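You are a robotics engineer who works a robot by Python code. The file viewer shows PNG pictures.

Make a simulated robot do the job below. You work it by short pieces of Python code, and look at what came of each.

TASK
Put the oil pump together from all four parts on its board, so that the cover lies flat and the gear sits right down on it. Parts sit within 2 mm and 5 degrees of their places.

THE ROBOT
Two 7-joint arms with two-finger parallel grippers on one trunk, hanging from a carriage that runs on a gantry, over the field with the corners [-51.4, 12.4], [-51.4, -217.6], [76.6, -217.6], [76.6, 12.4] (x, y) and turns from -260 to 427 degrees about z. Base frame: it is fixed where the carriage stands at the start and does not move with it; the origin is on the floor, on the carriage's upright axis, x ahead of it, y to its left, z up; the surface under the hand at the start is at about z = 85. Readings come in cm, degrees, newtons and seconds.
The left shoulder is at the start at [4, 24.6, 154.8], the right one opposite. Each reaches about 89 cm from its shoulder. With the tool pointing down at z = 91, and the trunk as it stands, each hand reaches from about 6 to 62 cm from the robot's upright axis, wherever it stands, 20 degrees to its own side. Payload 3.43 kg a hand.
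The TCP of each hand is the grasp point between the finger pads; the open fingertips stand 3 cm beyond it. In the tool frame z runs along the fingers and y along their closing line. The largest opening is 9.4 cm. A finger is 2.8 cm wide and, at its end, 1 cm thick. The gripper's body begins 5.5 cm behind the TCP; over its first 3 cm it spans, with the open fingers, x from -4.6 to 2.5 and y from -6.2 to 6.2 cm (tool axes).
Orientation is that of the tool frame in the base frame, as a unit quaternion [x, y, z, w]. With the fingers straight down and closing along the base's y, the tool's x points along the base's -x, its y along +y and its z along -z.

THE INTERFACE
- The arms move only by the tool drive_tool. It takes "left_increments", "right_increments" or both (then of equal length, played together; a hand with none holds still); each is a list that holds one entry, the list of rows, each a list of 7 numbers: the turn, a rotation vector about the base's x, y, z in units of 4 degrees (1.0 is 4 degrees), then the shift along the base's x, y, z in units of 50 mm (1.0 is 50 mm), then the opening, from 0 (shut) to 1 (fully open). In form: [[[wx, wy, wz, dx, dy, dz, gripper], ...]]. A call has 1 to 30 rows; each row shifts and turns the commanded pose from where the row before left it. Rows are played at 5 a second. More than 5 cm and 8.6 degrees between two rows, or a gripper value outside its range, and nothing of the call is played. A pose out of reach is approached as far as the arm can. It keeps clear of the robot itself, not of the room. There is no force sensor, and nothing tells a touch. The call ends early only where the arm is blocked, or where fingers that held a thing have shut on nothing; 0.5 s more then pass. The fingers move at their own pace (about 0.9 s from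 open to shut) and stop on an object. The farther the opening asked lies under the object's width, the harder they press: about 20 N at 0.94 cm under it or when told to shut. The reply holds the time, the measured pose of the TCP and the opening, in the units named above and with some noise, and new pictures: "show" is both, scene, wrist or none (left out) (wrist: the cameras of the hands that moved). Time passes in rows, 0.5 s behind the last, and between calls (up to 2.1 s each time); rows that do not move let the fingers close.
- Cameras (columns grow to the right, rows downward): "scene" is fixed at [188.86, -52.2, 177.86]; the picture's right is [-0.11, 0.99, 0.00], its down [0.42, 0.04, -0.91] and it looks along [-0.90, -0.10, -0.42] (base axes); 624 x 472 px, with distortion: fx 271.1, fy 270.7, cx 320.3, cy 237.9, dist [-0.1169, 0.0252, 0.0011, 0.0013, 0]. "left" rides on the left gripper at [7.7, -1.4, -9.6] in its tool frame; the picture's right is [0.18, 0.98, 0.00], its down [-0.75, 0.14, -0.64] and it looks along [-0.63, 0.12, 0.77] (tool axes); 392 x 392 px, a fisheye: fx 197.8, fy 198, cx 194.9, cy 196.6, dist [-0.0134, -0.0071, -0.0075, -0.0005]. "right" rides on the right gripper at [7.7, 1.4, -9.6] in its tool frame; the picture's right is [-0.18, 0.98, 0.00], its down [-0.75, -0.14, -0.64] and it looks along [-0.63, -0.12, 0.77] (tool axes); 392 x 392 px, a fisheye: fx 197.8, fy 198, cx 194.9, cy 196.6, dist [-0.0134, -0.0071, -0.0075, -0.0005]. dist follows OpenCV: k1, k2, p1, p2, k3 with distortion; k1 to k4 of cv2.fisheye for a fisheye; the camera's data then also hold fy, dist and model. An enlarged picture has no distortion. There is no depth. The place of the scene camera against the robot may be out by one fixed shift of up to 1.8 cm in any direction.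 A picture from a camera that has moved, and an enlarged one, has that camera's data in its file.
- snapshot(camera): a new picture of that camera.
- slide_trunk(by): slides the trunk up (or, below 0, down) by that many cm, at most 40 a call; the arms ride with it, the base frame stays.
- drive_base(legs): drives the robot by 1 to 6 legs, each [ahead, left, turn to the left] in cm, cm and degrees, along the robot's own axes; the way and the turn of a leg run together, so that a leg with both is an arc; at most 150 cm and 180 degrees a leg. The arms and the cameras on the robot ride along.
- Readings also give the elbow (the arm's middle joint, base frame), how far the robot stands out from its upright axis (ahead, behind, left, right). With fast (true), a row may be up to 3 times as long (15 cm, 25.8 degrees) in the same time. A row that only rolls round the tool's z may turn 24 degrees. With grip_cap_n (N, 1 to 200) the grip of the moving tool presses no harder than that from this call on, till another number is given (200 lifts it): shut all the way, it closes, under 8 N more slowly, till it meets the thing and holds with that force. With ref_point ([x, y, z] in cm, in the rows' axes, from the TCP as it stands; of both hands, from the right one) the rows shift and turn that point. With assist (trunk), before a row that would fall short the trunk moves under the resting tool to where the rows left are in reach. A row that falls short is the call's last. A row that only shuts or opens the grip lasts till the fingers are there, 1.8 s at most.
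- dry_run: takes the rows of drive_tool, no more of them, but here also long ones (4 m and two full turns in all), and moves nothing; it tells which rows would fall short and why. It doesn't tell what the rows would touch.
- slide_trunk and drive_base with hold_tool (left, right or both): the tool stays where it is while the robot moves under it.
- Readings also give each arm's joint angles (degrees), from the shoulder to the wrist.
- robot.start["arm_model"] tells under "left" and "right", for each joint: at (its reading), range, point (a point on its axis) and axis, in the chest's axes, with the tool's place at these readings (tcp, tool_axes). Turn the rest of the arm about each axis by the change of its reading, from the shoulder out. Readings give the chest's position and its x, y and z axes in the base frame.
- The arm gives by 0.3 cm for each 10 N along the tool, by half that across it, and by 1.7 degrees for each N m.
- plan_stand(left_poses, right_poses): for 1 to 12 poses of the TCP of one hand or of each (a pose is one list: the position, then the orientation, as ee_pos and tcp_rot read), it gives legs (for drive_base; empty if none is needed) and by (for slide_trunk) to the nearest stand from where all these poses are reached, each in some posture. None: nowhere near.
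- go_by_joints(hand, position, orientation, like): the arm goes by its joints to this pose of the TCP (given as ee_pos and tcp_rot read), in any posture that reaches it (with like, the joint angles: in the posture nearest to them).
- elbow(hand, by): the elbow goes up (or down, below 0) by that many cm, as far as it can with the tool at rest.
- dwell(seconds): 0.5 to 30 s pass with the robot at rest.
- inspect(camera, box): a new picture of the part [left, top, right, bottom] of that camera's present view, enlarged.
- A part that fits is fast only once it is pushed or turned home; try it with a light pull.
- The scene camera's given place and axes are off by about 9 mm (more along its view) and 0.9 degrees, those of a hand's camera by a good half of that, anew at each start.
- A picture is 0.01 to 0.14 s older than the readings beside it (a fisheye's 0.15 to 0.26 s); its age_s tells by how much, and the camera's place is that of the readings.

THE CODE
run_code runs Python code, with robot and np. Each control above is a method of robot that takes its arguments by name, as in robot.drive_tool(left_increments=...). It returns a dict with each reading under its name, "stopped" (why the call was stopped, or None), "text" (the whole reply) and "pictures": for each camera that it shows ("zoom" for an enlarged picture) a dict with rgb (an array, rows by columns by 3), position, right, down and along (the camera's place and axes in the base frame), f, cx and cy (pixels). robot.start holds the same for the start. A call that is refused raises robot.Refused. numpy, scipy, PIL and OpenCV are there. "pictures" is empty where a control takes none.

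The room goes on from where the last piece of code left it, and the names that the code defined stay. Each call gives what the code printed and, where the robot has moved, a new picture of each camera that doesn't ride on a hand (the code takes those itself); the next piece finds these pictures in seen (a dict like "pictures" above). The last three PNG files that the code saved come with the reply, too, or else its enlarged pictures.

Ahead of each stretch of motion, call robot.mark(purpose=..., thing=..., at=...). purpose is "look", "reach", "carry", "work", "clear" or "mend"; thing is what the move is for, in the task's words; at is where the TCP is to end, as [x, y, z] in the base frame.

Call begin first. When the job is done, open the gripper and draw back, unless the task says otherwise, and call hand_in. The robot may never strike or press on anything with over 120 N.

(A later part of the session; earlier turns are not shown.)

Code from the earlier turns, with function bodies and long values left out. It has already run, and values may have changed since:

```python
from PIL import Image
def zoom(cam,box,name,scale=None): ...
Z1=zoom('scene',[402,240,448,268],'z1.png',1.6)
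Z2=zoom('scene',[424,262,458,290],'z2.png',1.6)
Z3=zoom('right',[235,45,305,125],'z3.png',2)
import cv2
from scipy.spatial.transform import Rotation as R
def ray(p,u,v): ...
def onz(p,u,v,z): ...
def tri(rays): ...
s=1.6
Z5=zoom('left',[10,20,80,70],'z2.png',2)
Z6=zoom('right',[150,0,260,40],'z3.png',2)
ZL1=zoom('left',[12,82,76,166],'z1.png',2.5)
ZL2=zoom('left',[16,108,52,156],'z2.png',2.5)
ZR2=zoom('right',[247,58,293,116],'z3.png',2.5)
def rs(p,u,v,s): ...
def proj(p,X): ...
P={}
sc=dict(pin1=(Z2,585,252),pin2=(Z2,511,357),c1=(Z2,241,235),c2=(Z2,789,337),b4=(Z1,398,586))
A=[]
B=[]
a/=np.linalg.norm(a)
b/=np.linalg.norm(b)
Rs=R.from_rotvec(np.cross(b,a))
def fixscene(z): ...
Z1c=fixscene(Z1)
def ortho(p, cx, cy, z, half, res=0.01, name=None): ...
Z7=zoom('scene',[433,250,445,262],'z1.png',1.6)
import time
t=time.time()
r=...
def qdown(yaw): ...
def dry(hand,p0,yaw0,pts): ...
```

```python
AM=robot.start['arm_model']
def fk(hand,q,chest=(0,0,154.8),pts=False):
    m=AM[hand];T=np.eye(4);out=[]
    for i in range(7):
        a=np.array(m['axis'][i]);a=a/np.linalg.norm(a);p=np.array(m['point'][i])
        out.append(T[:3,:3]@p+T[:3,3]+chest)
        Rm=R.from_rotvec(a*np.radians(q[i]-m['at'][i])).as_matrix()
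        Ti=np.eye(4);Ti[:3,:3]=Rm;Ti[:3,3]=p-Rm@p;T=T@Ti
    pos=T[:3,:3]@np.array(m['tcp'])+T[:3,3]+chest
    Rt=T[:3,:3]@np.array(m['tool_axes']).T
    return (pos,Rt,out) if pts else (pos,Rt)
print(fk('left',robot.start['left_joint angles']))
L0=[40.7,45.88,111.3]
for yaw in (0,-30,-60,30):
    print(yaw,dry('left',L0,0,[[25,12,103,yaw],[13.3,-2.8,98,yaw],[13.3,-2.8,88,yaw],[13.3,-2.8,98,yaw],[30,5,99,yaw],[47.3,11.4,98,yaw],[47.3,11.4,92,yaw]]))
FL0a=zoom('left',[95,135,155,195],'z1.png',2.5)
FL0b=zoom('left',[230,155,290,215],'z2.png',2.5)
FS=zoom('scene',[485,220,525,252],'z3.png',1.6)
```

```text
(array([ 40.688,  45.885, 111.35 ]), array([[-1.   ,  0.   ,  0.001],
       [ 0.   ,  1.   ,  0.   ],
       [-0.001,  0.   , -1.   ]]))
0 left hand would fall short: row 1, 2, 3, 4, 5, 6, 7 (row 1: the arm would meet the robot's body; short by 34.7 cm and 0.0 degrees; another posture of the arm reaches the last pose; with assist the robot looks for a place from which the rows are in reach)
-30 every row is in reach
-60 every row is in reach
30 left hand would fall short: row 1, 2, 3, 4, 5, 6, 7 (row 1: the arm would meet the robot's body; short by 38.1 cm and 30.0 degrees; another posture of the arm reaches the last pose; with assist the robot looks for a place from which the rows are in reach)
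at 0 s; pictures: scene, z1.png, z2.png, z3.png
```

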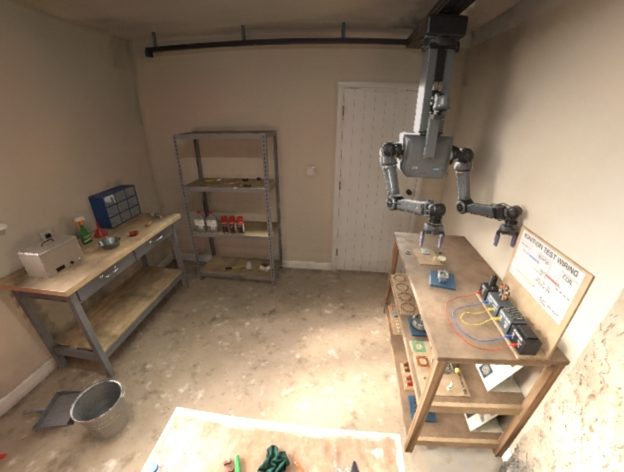

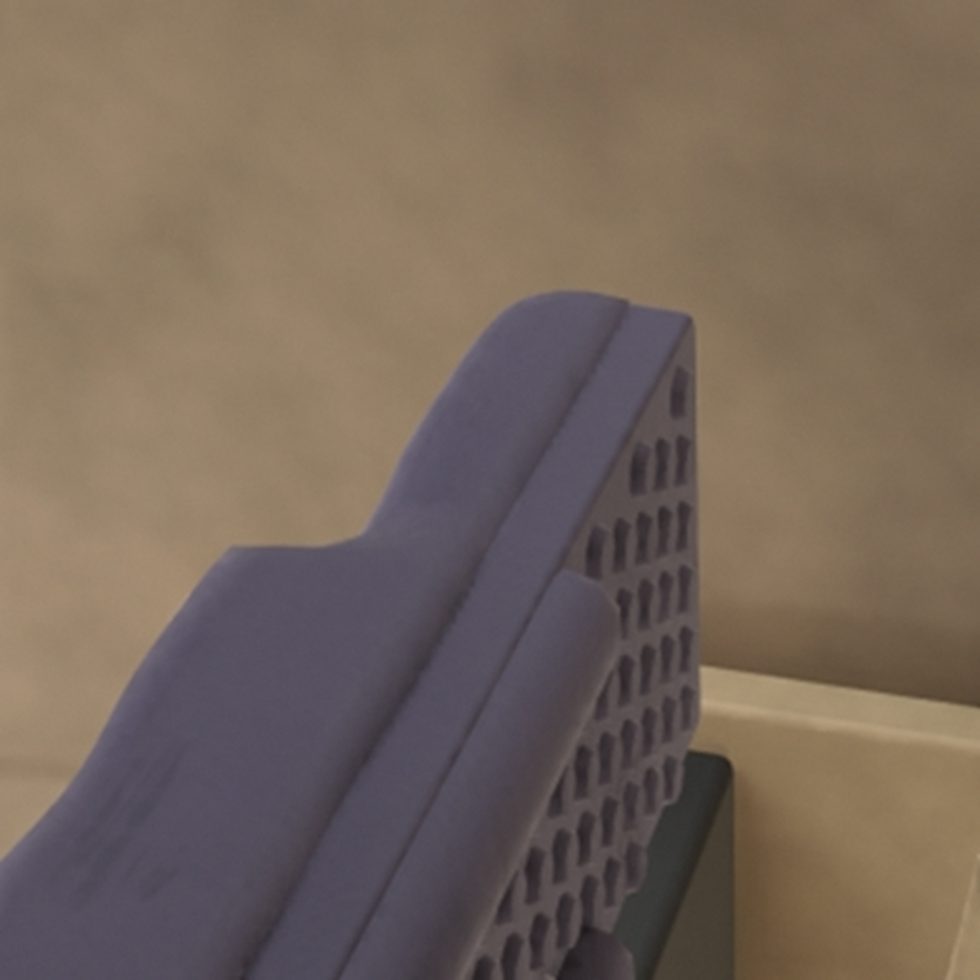

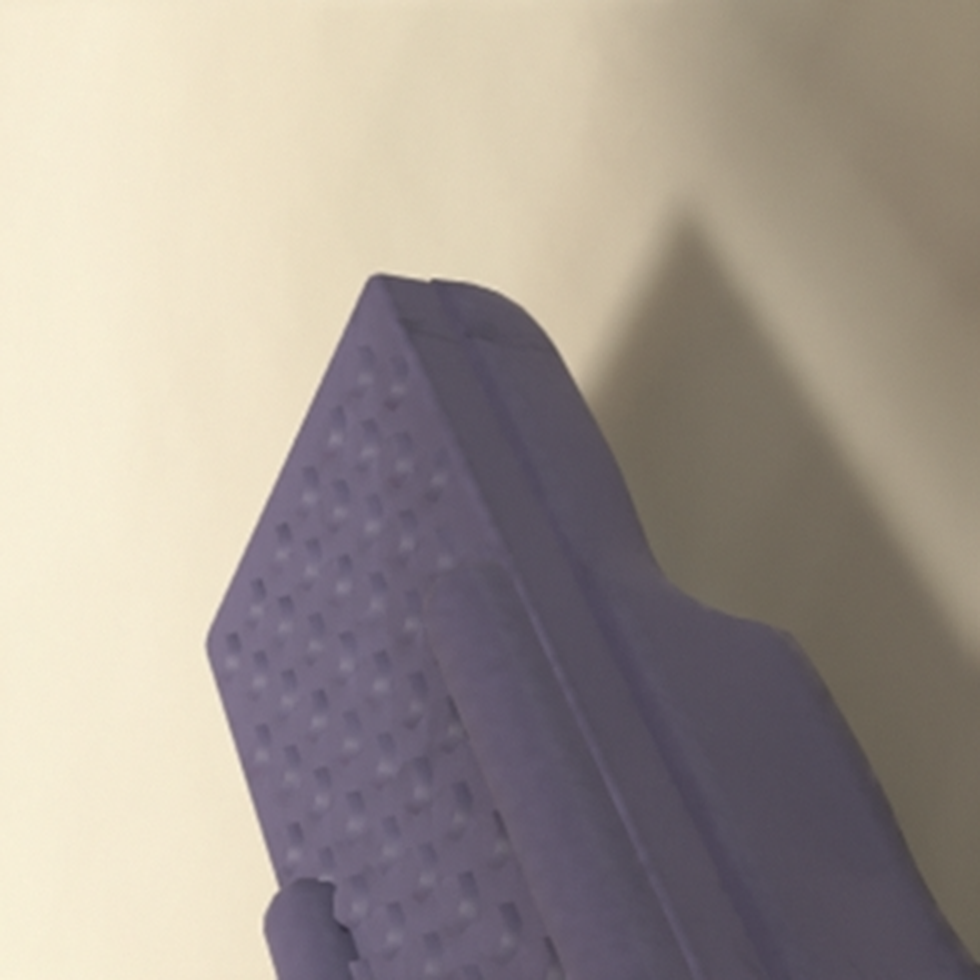

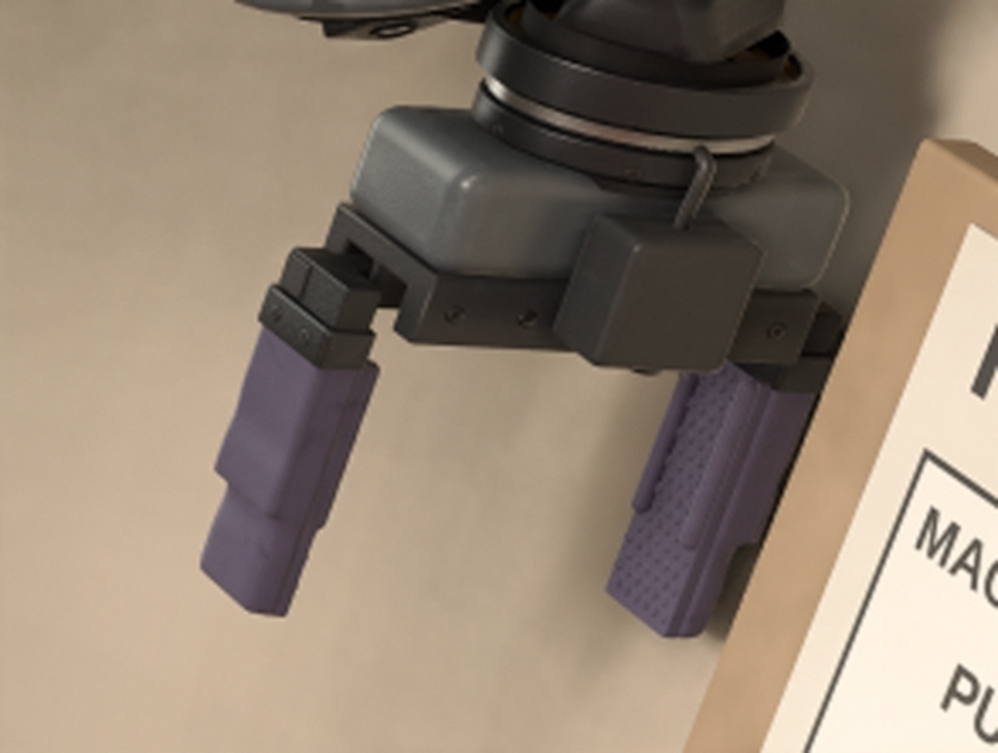

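```python
from scipy.optimize import least_squares
def camR(p):
    M=np.stack([p['right'],p['down'],p['along']],1);U,_,Vt=np.linalg.svd(M);return U@Vt
Rt0=np.diag([-1.,1,-1])
Rtc=Rt0.T@camR(FL0a)
print(Rtc.T.round(4).tolist())
def cdir(p,u,v,s):
    u=(u+.5)/s-.5;v=(v+.5)/s-.5
    d=np.array([(u-p['cx'])/p['f'],(v-p['cy'])/p['f'],1]);return d/np.linalg.norm(d)
fo=[cdir(FL0a,694,315,2.5),cdir(FL0a,701,727,2.5),cdir(FL0b,374,272,2.5),cdir(FL0b,205,645,2.5)]
def res(x):
    c=x[:3];w=x[3];out=[]
    for d,X in zip(fo,[(w,-4.7,3),(-w,-4.7,3),(w,4.7,3),(-w,4.7,3)]):
        D=Rtc@d;v=np.array(X)-c;out+=list(v-(v@D)*D)
    return out
sol=least_squares(res,[7.7,-1.4,-9.6,1.4]);print(sol.x,np.round(sol.fun,3))
for yaw in (-15,-30,-45,-60,-90):
    rows=[[0,0,yaw/4]+list((np.array([14,-1,100])-L0)/5)+[1],[0,0,0,-.14,-.36,-2.4,1],[0,0,0,0,0,2,1],[0,0,0,34/5,14.2/5,0,1],[0,0,0,0,0,-1.2,1]]
    print(yaw,robot.dry_run(left_increments=[rows])['text'])
    rr=[[0,0,0,-1,-4,0,1]]+[[0,0,0,0,0,0,1]]*4
    print(yaw,'R',robot.dry_run(left_increments=[rows],right_increments=[rr])['text'])
```

```text
[[0.1841, 0.9829, -0.0004], [-0.7545, 0.1411, -0.6409], [-0.6299, 0.1183, 0.7676]]
[  8.433  -1.516 -10.132   1.361] [ 0.002  0.004  0.002  0.014 -0.004  0.009 -0.002  0.001 -0.002 -0.014
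 -0.001 -0.01 ]
-15 left hand would fall short: row 1, 2, 5 (row 1: the arm would meet the robot's body; short by 49.3 cm and 13.0 degrees; another posture of the arm reaches the last pose; with assist the robot looks for a place from which the rows are in reach)
-15 R left hand would fall short: row 1, 2, 5 (row 1: the arm would meet the robot's body; short by 49.3 cm and 13.0 degrees; another posture of the arm reaches the last pose; with assist the robot looks for a place from which the rows are in reach)
right hand would fall short: row 1, 2, 3, 4, 5 (row 1: the arm would meet the robot's body; short by 11.1 cm and 0.0 degrees; another posture of the arm reaches the last pose; with assist the robot looks for a place from which the rows are in reach)
-30 every row is in reach
-30 R right hand would fall short: row 1, 2, 3, 4, 5 (row 1: the arm would meet the robot's body; short by 11.1 cm and 0.0 degrees; another posture of the arm reaches the last pose; with assist the robot looks for a place from which the rows are in reach)
-45 every row is in reach
-45 R right hand would fall short: row 1, 2, 3, 4, 5 (row 1: the arm would meet the robot's body; short by 11.1 cm and 0.0 degrees; another posture of the arm reaches the last pose; with assist the robot looks for a place from which the rows are in reach)
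-60 every row is in reach
-60 R right hand would fall short: row 1, 2, 3, 4, 5 (row 1: the arm would meet the robot's body; short by 11.1 cm and 0.0 degrees; another posture of the arm reaches the last pose; with assist the robot looks for a place from which the rows are in reach)
-90 every row is in reach
-90 R right hand would fall short: row 1, 2, 3, 4, 5 (row 1: the arm would meet the robot's body; short by 11.1 cm and 0.0 degrees; another posture of the arm reaches the last pose; with assist the robot looks for a place from which the rows are in reach)
at 0 s; pictures: scene
```

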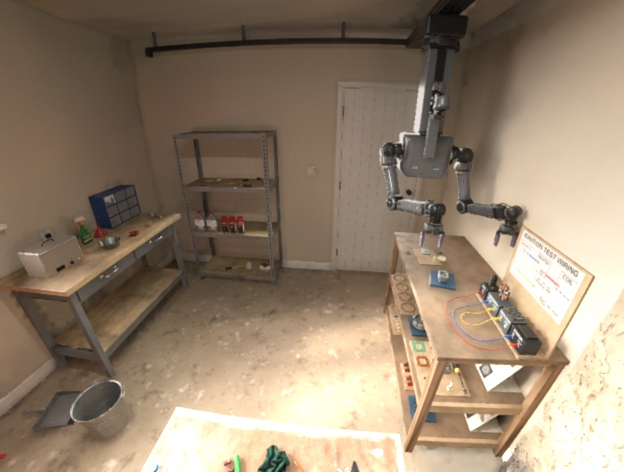

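```python
CMD={'left':dict(p=np.array([40.68,45.88,111.3]),R=R.from_quat([0,1,0,0]),g=1.0),
     'right':dict(p=np.array([49.0,-1.83,112.55]),R=R.from_quat([0,1,0,0]),g=1.0)}
LOG=[]
def Rdown(yaw): return R.from_euler('z',yaw,degrees=True)*R.from_quat([0,1,0,0])
def plan(hand,pts,rot=None,g=None,n=None,vmax=3.5,wmax=7,blend=3.0,rspan=(0,1),gspan=(0,1)):
    c=CMD[hand];W=[c['p']]+[np.array(p,float) for p in pts]
    path=[W[0]]
    for i in range(1,len(W)-1):
        a=W[i-1]-W[i];b=W[i+1]-W[i];la=np.linalg.norm(a);lb=np.linalg.norm(b)
        A=W[i]+a/la*min(blend,la/2);B=W[i]+b/lb*min(blend,lb/2)
        for t in np.linspace(0,1,15): path.append((1-t)**2*A+2*t*(1-t)*W[i]+t*t*B)
    path.append(W[-1]);path=np.array(path)
    S=np.r_[0,np.cumsum(np.linalg.norm(np.diff(path,axis=0),axis=1))];L=S[-1]
    R1=c['R'] if rot is None else (Rdown(rot) if np.isscalar(rot) else rot)
    rv=(R1*c['R'].inv()).as_rotvec(degrees=True)
    if n is None: n=int(max(2,np.ceil(1.5*L/vmax),np.ceil(1.5*np.linalg.norm(rv)/wmax/(rspan[1]-rspan[0]))))
    g1=c['g'] if g is None else g
    t=np.arange(n+1)/n;e=3*t*t-2*t**3
    Pp=np.stack([np.interp(e*L,S,path[:,k]) for k in range(3)],1)
    er=np.clip((e-rspan[0])/(rspan[1]-rspan[0]),0,1);eg=np.clip((t-gspan[0])/(gspan[1]-gspan[0]),0,1)
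    rows=[[float(x) for x in list(rv*(er[i+1]-er[i])/4)+list((Pp[i+1]-Pp[i])/5)+[c['g']+(g1-c['g'])*eg[i+1]]] for i in range(n)]
    return rows,dict(p=W[-1],R=R1,g=g1)
def report(r):
    LOG.append(dict(r={k:v for k,v in r.items() if k!='pictures'},cmd=dict(CMD['left'])))
    p,Rt=fk('left',r['left_joint angles'])
    print('#',len(LOG)-1,'t',r['time_s'],'stopped',r['stopped'],'\n cmd',CMD['left']['p'],'ee',r['left_ee_pos'],'fk',p,'rot err',(R.from_matrix(Rt)*CMD['left']['R'].inv()).as_rotvec(degrees=True),'w',r['left_width'],'q',r['left_joint angles'])
    if r['stopped']: print(r['text'])
def go(pts,rot=None,g=None,extra={},check=True,**kw):
    rows,c=plan('left',pts,rot,g,**kw)
    if check:
        t=robot.dry_run(left_increments=[rows])['text']
        if 'every row is in reach' not in t: print('NOT RUN',t);return None
    r=robot.drive_tool(left_increments=[rows],**extra);CMD['left']=c;report(r);return r
LOG.append(dict(r={k:v for k,v in robot.start.items() if k!='pictures'},cmd=dict(CMD['left'])))
VIEW={0:dict(full=robot.snapshot(camera='left')['pictures']['left'],z=[ZL1,ZL2,FL0a,FL0b,Z5])}
VIEW[0]['z'].append(robot.inspect(camera='left',box=[22,114,44,148])['pictures']['zoom'])
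RV0=[ZR2,Z3,Z6,robot.inspect(camera='right',box=[254,64,286,108])['pictures']['zoom']]
lr,lc=plan('left',[[26,20,102]],-22,0.8,n=14)
rr,rc=plan('right',[[46,-15,105]],20,1.0,n=14)
t=robot.dry_run(left_increments=[lr],right_increments=[rr])['text'];print(t)
if 'every row is in reach' in t:
    robot.mark(purpose='reach',thing='outer rotor of the oil pump',at=[13.3,-2.8,88.3])
    r=robot.drive_tool(left_increments=[lr],right_increments=[rr]);CMD['left']=lc;CMD['right']=rc;report(r);print(r['text'])
    def full(cam='left',name=None,s=2.5):
        p=robot.snapshot(camera=cam)['pictures'][cam]
        if name: Image.fromarray(p['rgb']).resize((int(392*s),)*2,Image.LANCZOS).save(name)
        return p
    VIEW[1]=dict(full=full('left','z1.png'),z=[])
    RF=full('right','z2.png')
    zoom('scene',[402,240,448,268],'z3.png',1.6)
```

```text
every row is in reach
# 1 t 3.2 stopped None 
 cmd [ 26.  20. 102.] ee [25.97, 20.08, 101.86] fk [ 25.969  20.043 101.958] rot err [0.107 0.092 0.194] w 7.51 q [-27.2, 9.1, -16.3, 119.4, 18.1, -91.0, -21.3]
time_s: 3.2
left_ee_pos: [25.97, 20.08, 101.86]
left_tcp_rot: [0.191, 0.982, 0.001, 0.0]
left_width: 7.51
left_joint angles: [-27.2, 9.1, -16.3, 119.4, 18.1, -91.0, -21.3]
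left_elbow: [-8.7, 28.99, 123.41]
right_ee_pos: [46.09, -15.09, 104.77]
right_tcp_rot: [-0.172, 0.985, -0.001, -0.002]
right_width: 9.38
right_joint angles: [6.3, -1.6, -12.4, 92.2, -1.3, -99.0, -6.0]
right_elbow: [10.55, -22.98, 121.27]
left joints allow a turn about the tool's z of: [200.0, -230.0]
right joints allow a turn about the tool's z of: [230.0, -150.0]
trunk travel left (down, up): [-78.1, 0.0]
robot x, y, heading: [-0.05, -0.08, 0.1]
stands out: [50.9, 15.9, 35.5, 30.5]
chest position: [-0.04, -0.03, 154.83]
chest axes: [[1.0, 0.0, 0.0], [0.0, 1.0, 0.0], [0.0, 0.0, 1.0]]
at 3 s; pictures: scene, z1.png, z2.png, z3.png
```

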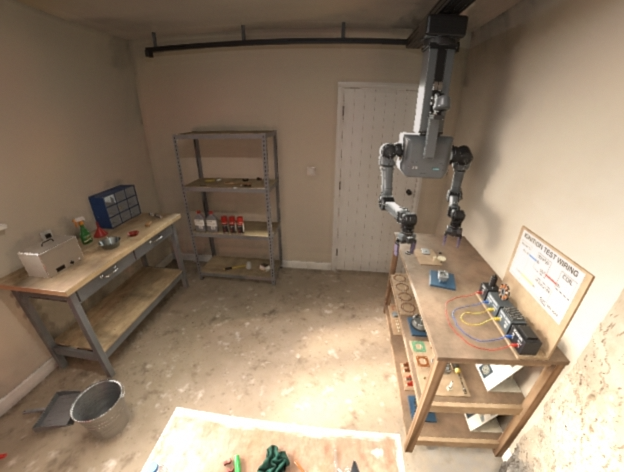

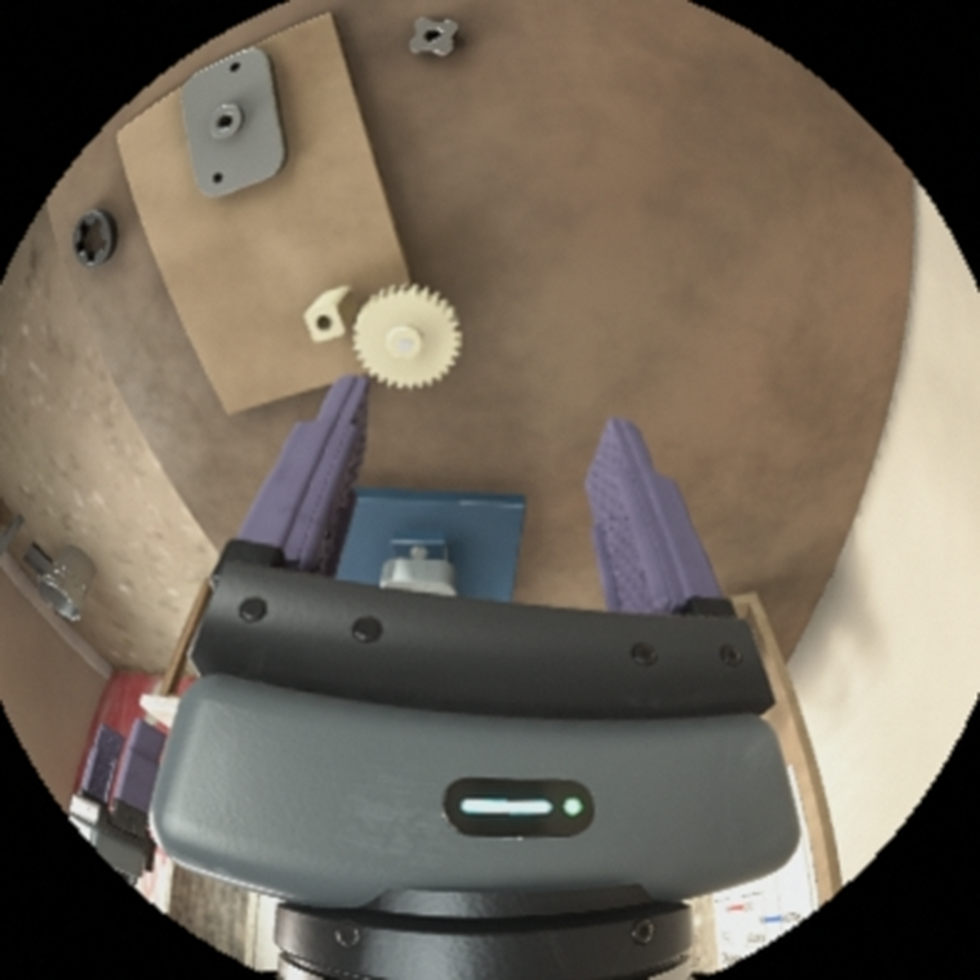

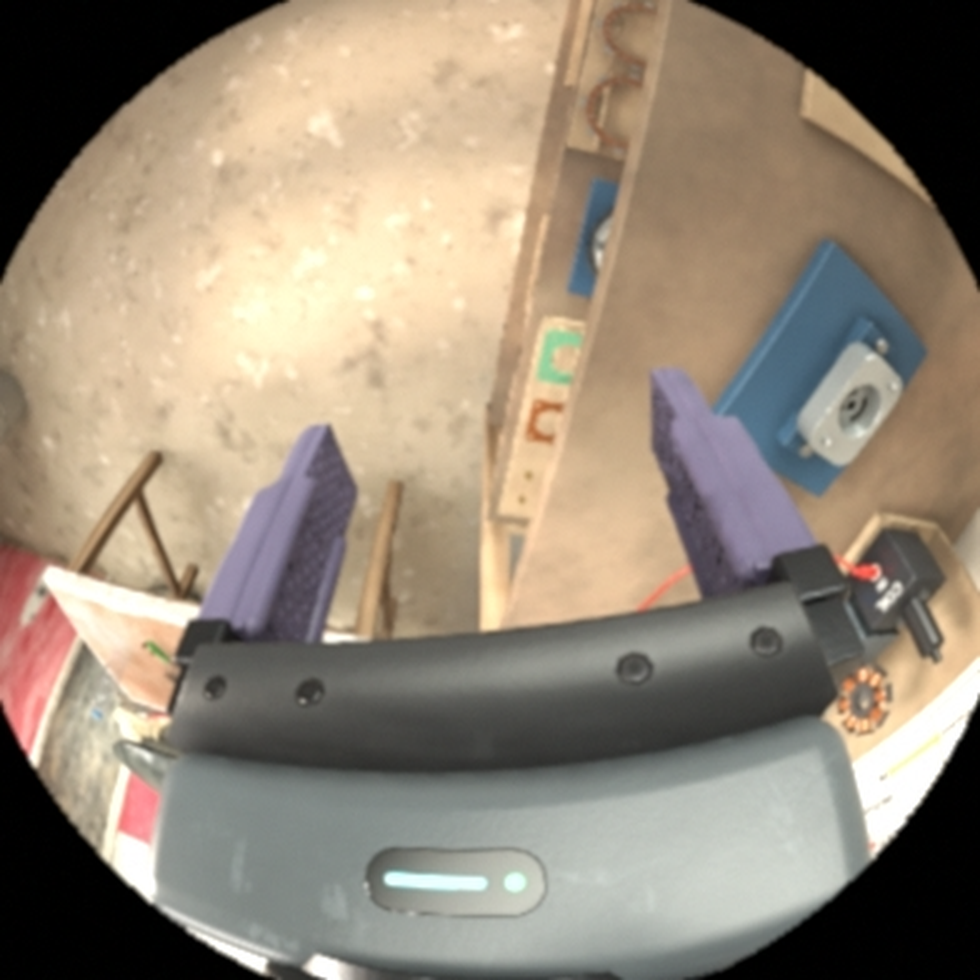

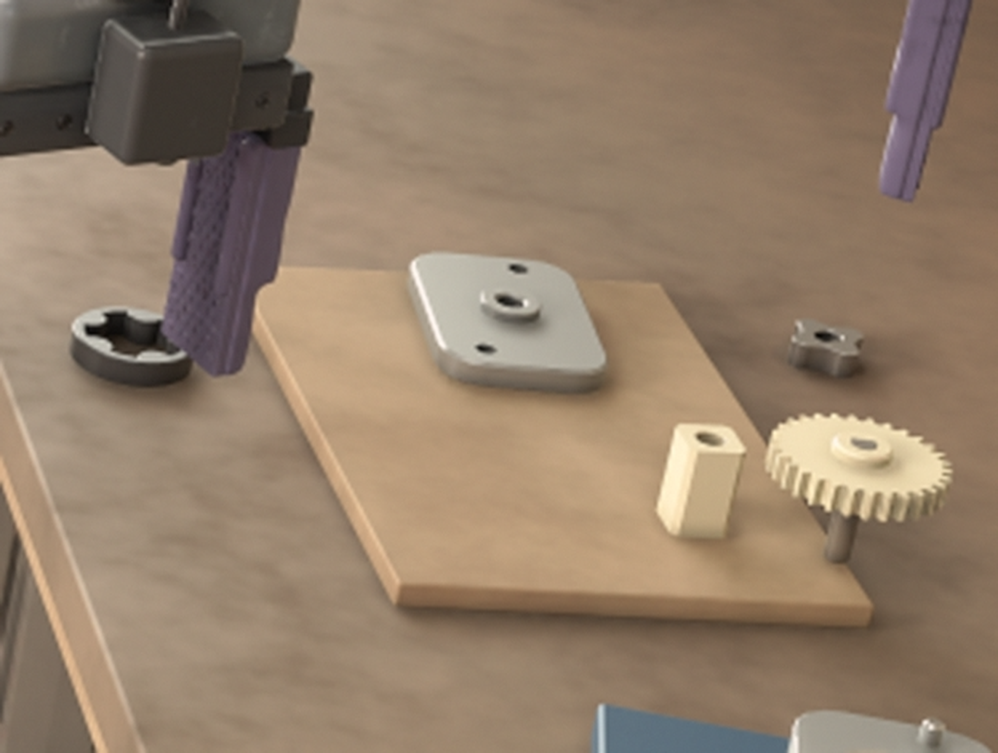

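```python
def zc(k,u,v,h,name=None,cam='left',s=2.5):
    b=[int(max(0,round(u-h))),int(max(0,round(v-h))),int(min(392,round(u+h))),int(min(392,round(v+h)))]
    p=robot.inspect(camera=cam,box=b)['pictures']['zoom'];p['k']=k
    if cam=='left': VIEW[k]['z'].append(p)
    if name: Image.fromarray(p['rgb']).resize((int(392*s),)*2,Image.LANCZOS).save(name)
    return p
for p in VIEW[0]['z']+[VIEW[0]['full']]: p['k']=0
VIEW[1]['full']['k']=1
V1={}
V1['inner']=zc(1,174,15,14,'z1.png')
V1['cover']=zc(1,93,49,32,'z2.png')
V1['gear']=zc(1,154,135,34,'z3.png')
V1['outer']=zc(1,38,95,14)
V1['fa']=zc(1,140,172,32)
V1['fb']=zc(1,245,185,32)
V1['blue']=zc(1,180,215,34)
V1['b4']=zc(1,92,160,25)
V1['b2']=zc(1,130,14,14)
V1['b1']=zc(1,50,55,14)
V1['cv1']=zc(1,92,30,14);V1['cv2']=zc(1,90,48,14);V1['cv3']=zc(1,90,68,14)
for k,p in V1.items(): print(k,p['f'],p['cx'],p['cy'],p['age_s'])
```

```text
inner 780.9 330.9 1301.4 0.254
cover 228.2 489.1 489.1 0.254
gear 935.9 417.2 522.9 0.254
outer 683.4 1071.4 766.2 0.254
fa 1057.7 515.2 342.2 0.254
fb 1093.3 -100.6 266.1 0.254
blue 1093.3 283.4 88.1 0.254
b4 1028.0 820.3 425.2 0.254
b2 571.2 521.2 1092.4 0.254
b1 332.9 713.7 713.7 0.254
cv1 262.2 562.1 562.1 0.254
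cv2 770.6 834.2 1094.7 0.254
cv3 1044.6 976.7 1149.9 0.254
at 3 s; pictures: z1.png, z2.png, z3.png
```

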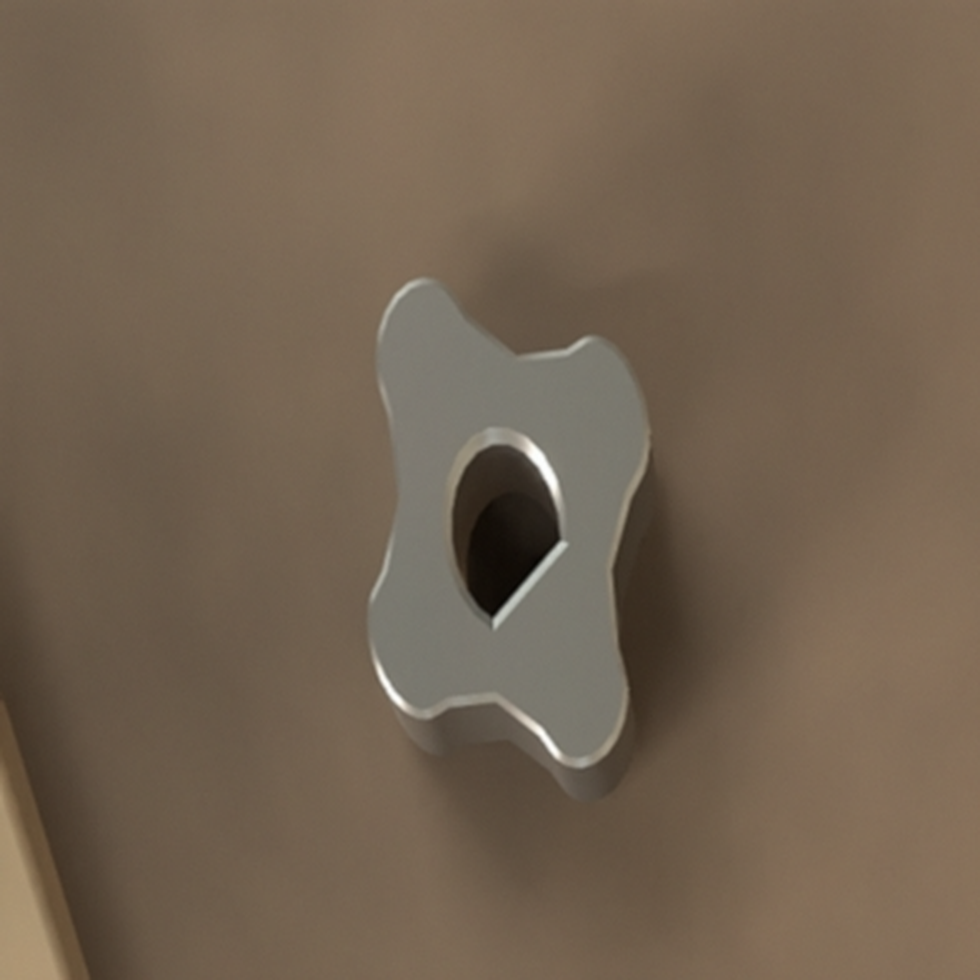

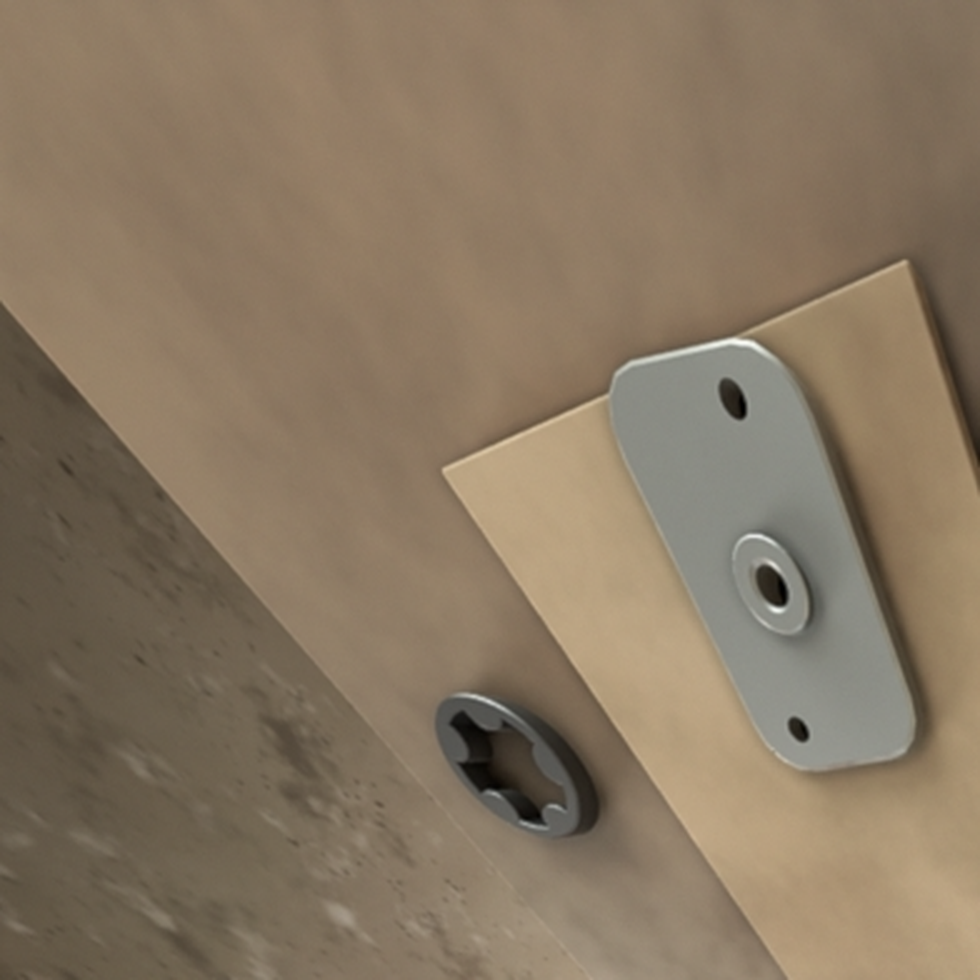

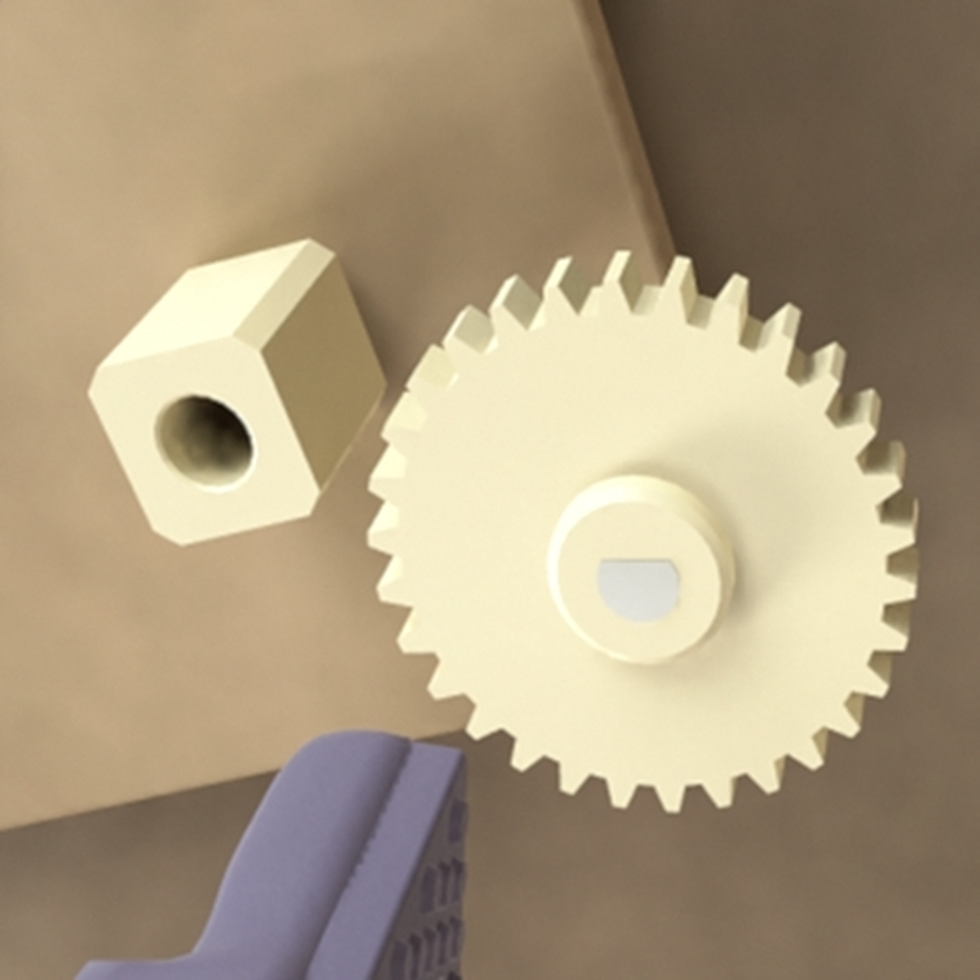

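```python
def show(p,name,s=2.5): Image.fromarray(p['rgb']).resize((int(p['rgb'].shape[1]*s),int(p['rgb'].shape[0]*s)),Image.LANCZOS).save(name)
show(V1['fa'],'z1.png');show(V1['fb'],'z2.png');show(V1['blue'],'z3.png')
RV1=[zc(1,340,160,30,cam='right'),zc(1,340,162,16,cam='right')]
```

```text
at 3 s; pictures: z1.png, z2.png, z3.png
```

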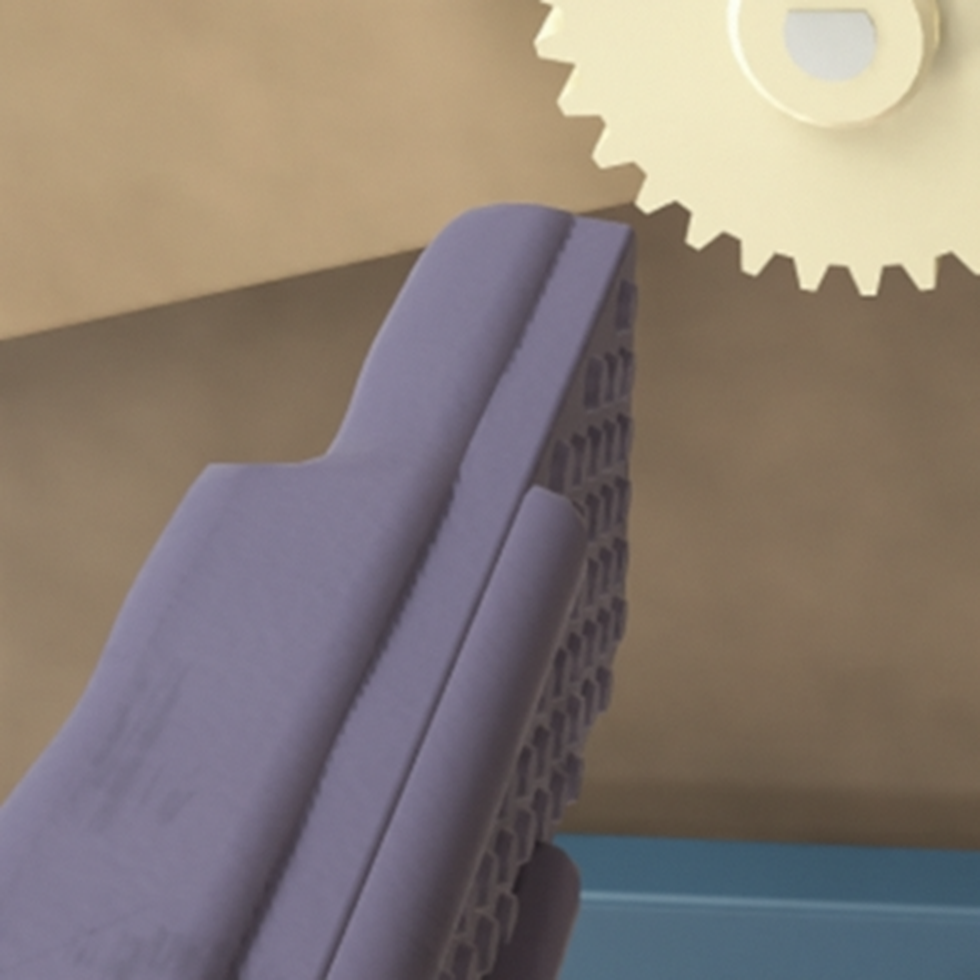

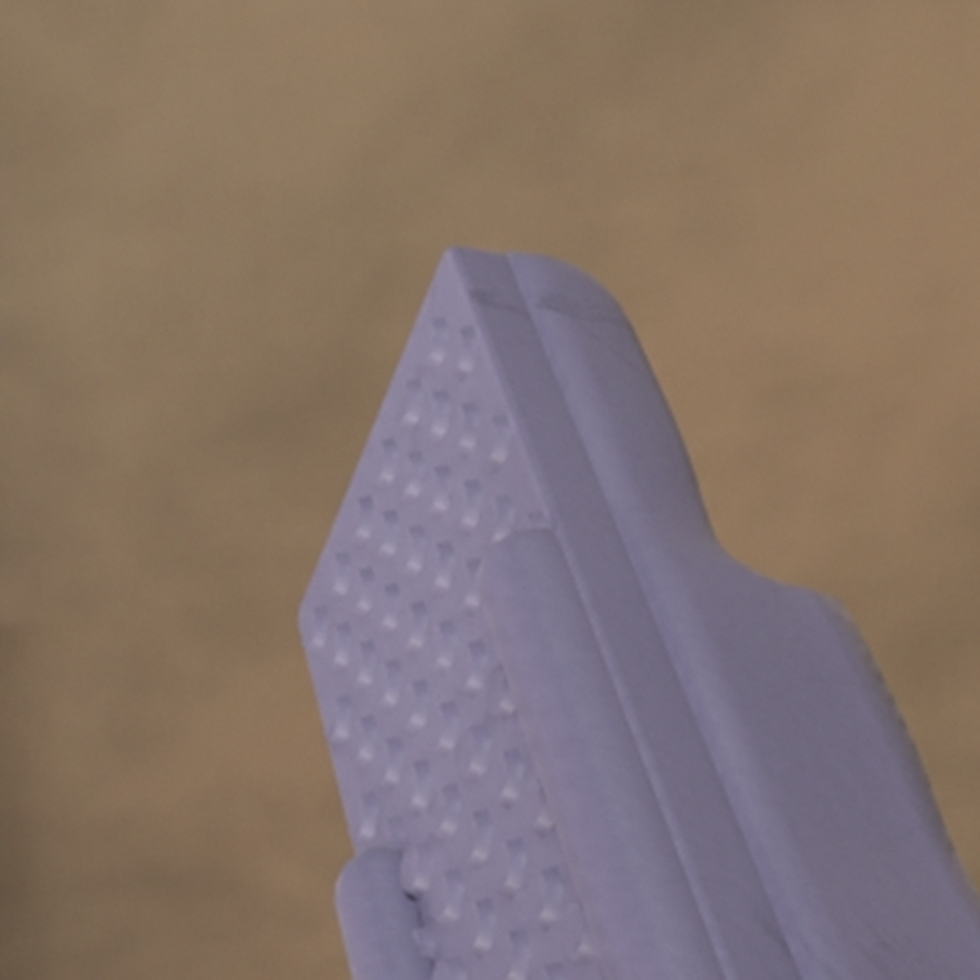

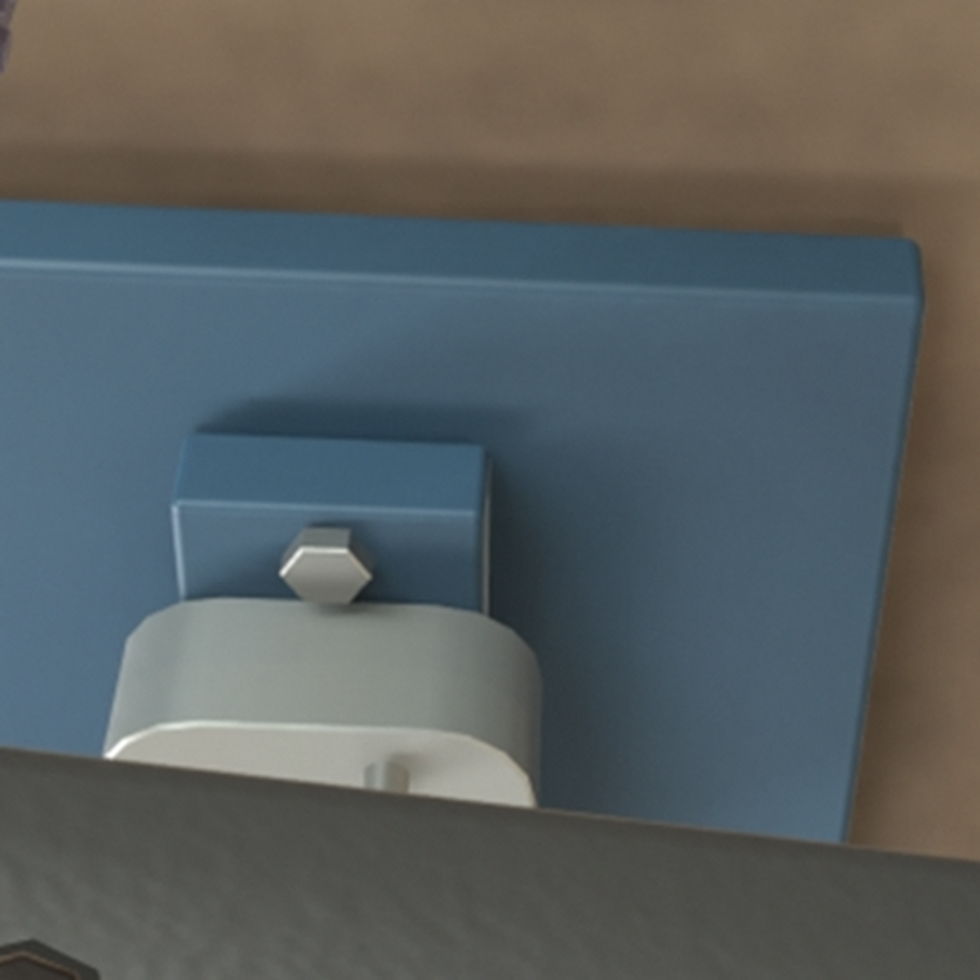

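```python
r=go([[17.5,4.7,96.3]],-40,0.6,gspan=(0,0.8))
VIEW[2]=dict(full=full('left','z1.png'),z=[]);VIEW[2]['full']['k']=2
# current camera calibration (tool frame)
CAL=dict(c=np.array([8.433,-1.516,-10.132]),R=Rtc.copy())
POSE={}
def toolpose(k):
    if k in POSE: return POSE[k]
    return fk('left',LOG[k]['r']['left_joint angles'])
def cam(p):
    t,Rt=toolpose(p['k']);q=dict(p);M=Rt@CAL['R']
    q.update(position=t+Rt@CAL['c'],right=M[:,0],down=M[:,1],along=M[:,2]);return q
def zw(k,X,h,name=None):
    u,v=proj(cam(VIEW[k]['full']),np.array(X,float))[0]
    return zc(k,u,v,h,name)
def zt(k,Xt,h,name=None):
    t,Rt=toolpose(k);return zw(k,t+Rt@np.array(Xt,float),h,name)
V2={}
V2['outer']=zw(2,[13.3,-2.8,85.5],28,'z2.png')
V2['cover']=zw(2,[11.5,10.2,86.5],48,'z3.png')
```

```text
# 2 t 5.3 stopped None 
 cmd [17.5  4.7 96.3] ee [17.63, 4.83, 96.4] fk [17.592  4.774 96.348] rot err [ 0.14  -0.077 -0.032] w 5.74 q [-15.0, 19.3, -56.3, 107.6, 19.8, -83.1, -1.3]
at 5 s; pictures: scene, z1.png, z2.png, z3.png
```

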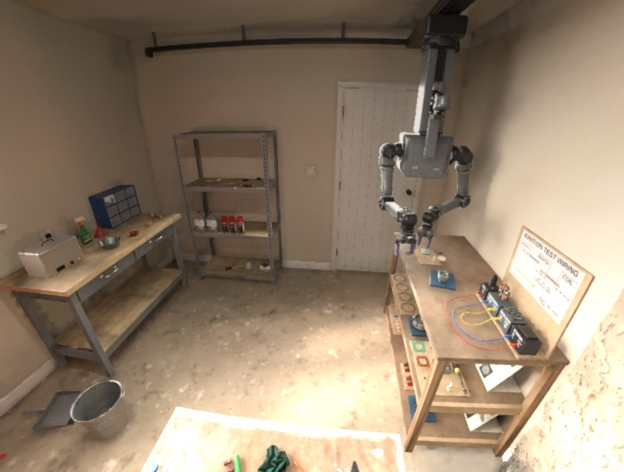

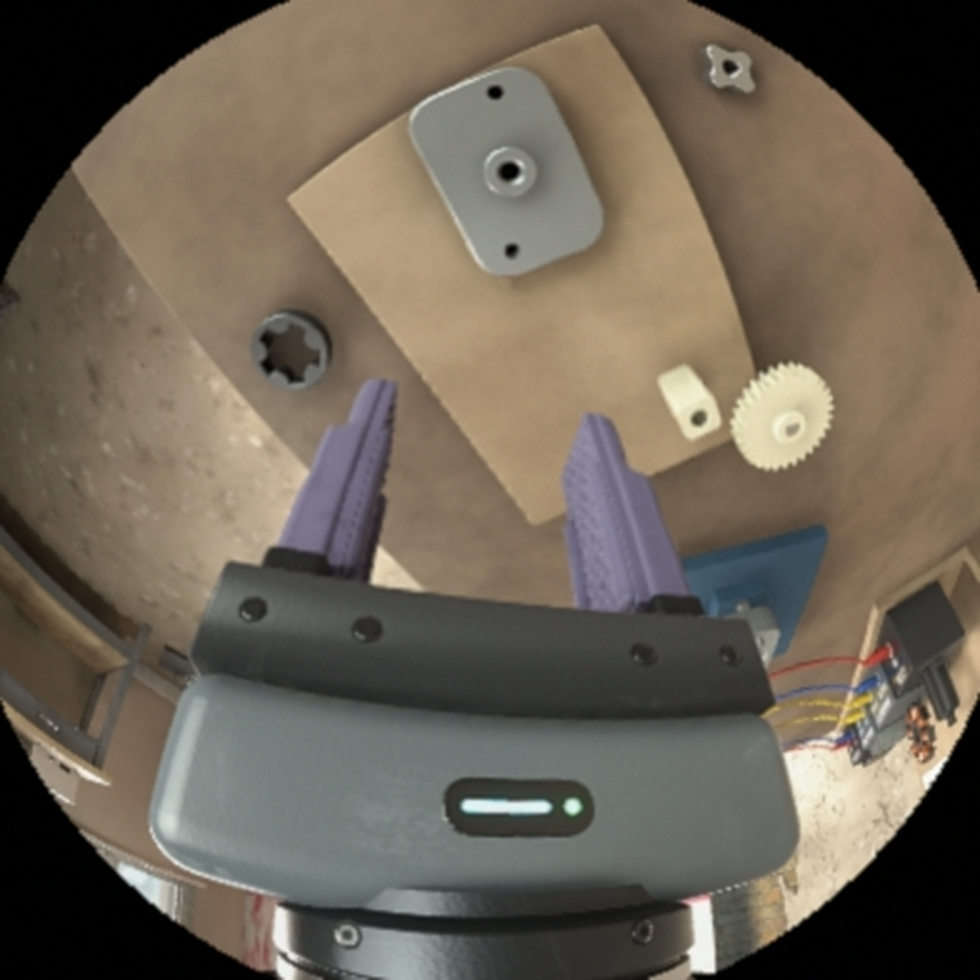

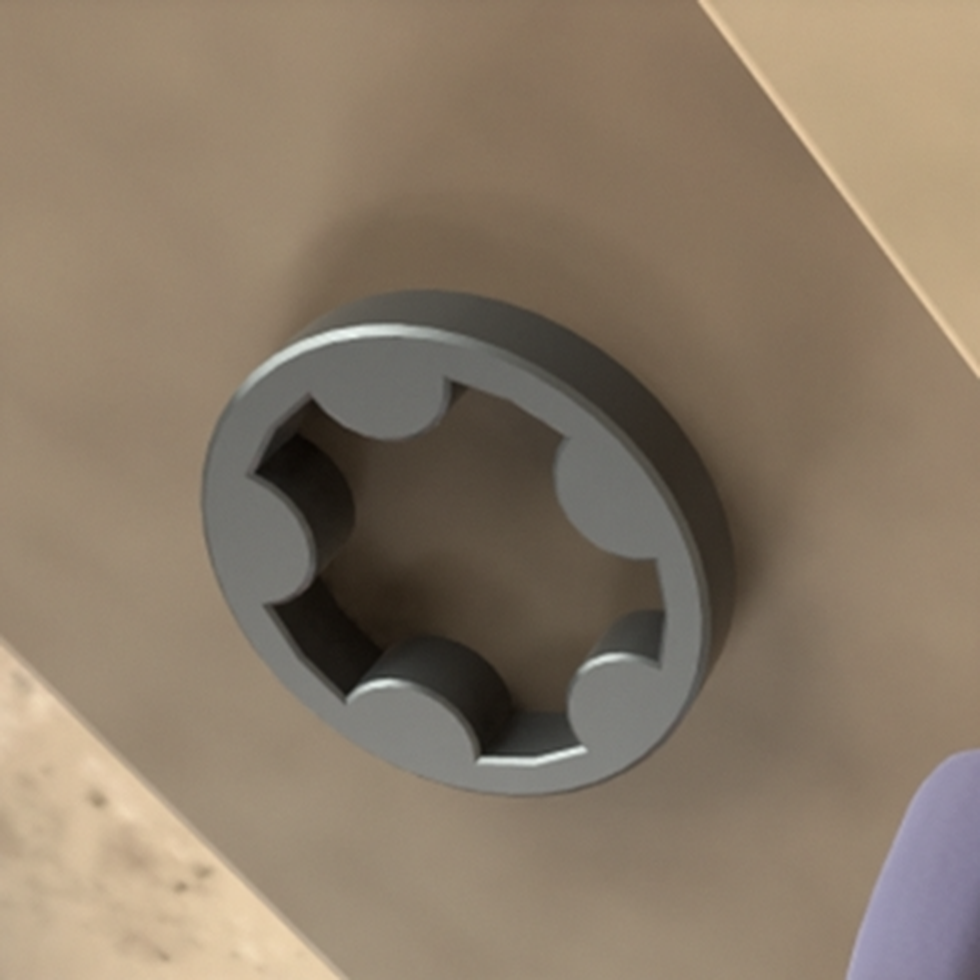

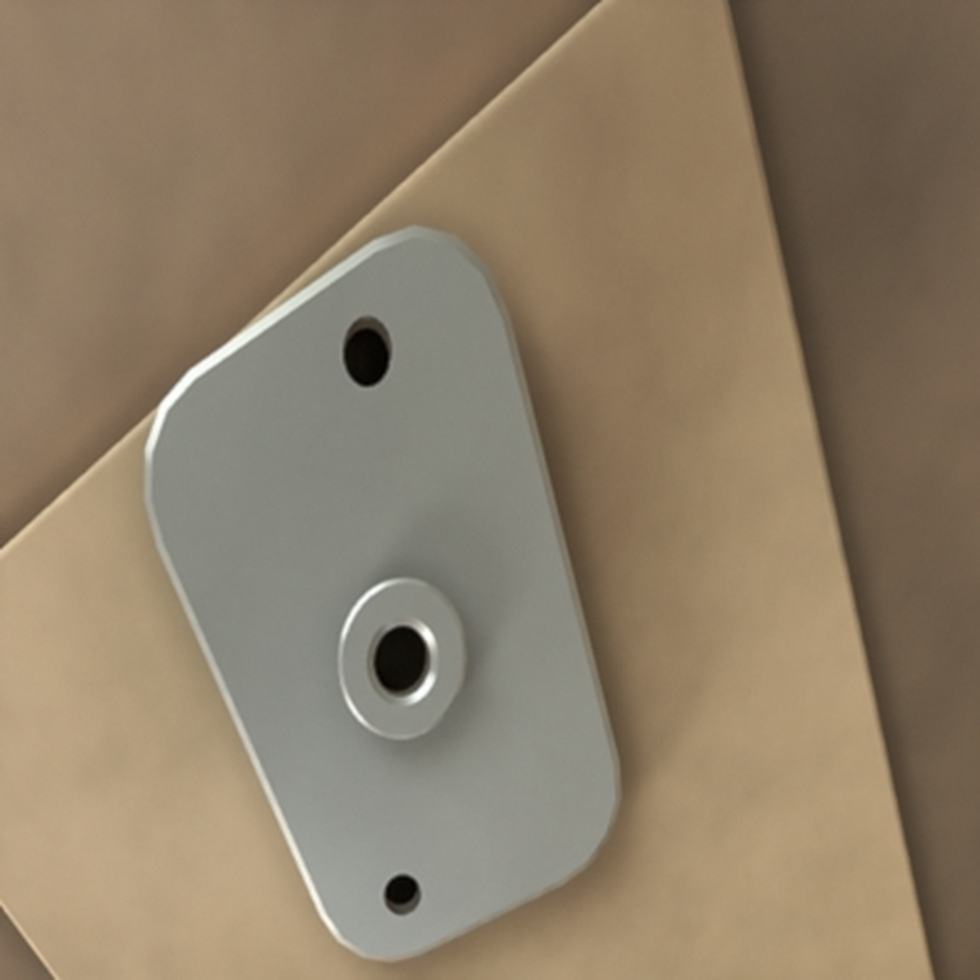

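```python
V2['inner']=zc(2,292,28,12)
V2['gear']=zc(2,312,166,24)
V2['stand']=zc(2,277,160,24)
V2['fa']=zc(2,150,174,32)
V2['fb']=zc(2,236,184,32)
V2['blue']=zc(2,305,230,28)
V2['cv1']=zc(2,198,37,14);V2['cv2']=zc(2,204,68,18);V2['cv3']=zc(2,205,100,20)
V2['b1']=zc(2,116,80,16);V2['b2']=zc(2,239,12,12);V2['b4']=zc(2,213,208,16)
def sheet(ps,name,s=2,cols=2):
    n=int(392*s);rows=(len(ps)+cols-1)//cols
    im=Image.new('RGB',(n*cols,n*rows))
    for i,p in enumerate(ps):
        a=p['rgb'] if isinstance(p,dict) else p
        im.paste(Image.fromarray(a).resize((n,n),Image.LANCZOS),(n*(i%cols),n*(i//cols)))
    im.save(name)
show(V2['inner'],'z1.png');show(V2['gear'],'z2.png');show(V2['stand'],'z3.png')
```

```text
at 5 s; pictures: z1.png, z2.png, z3.png
```

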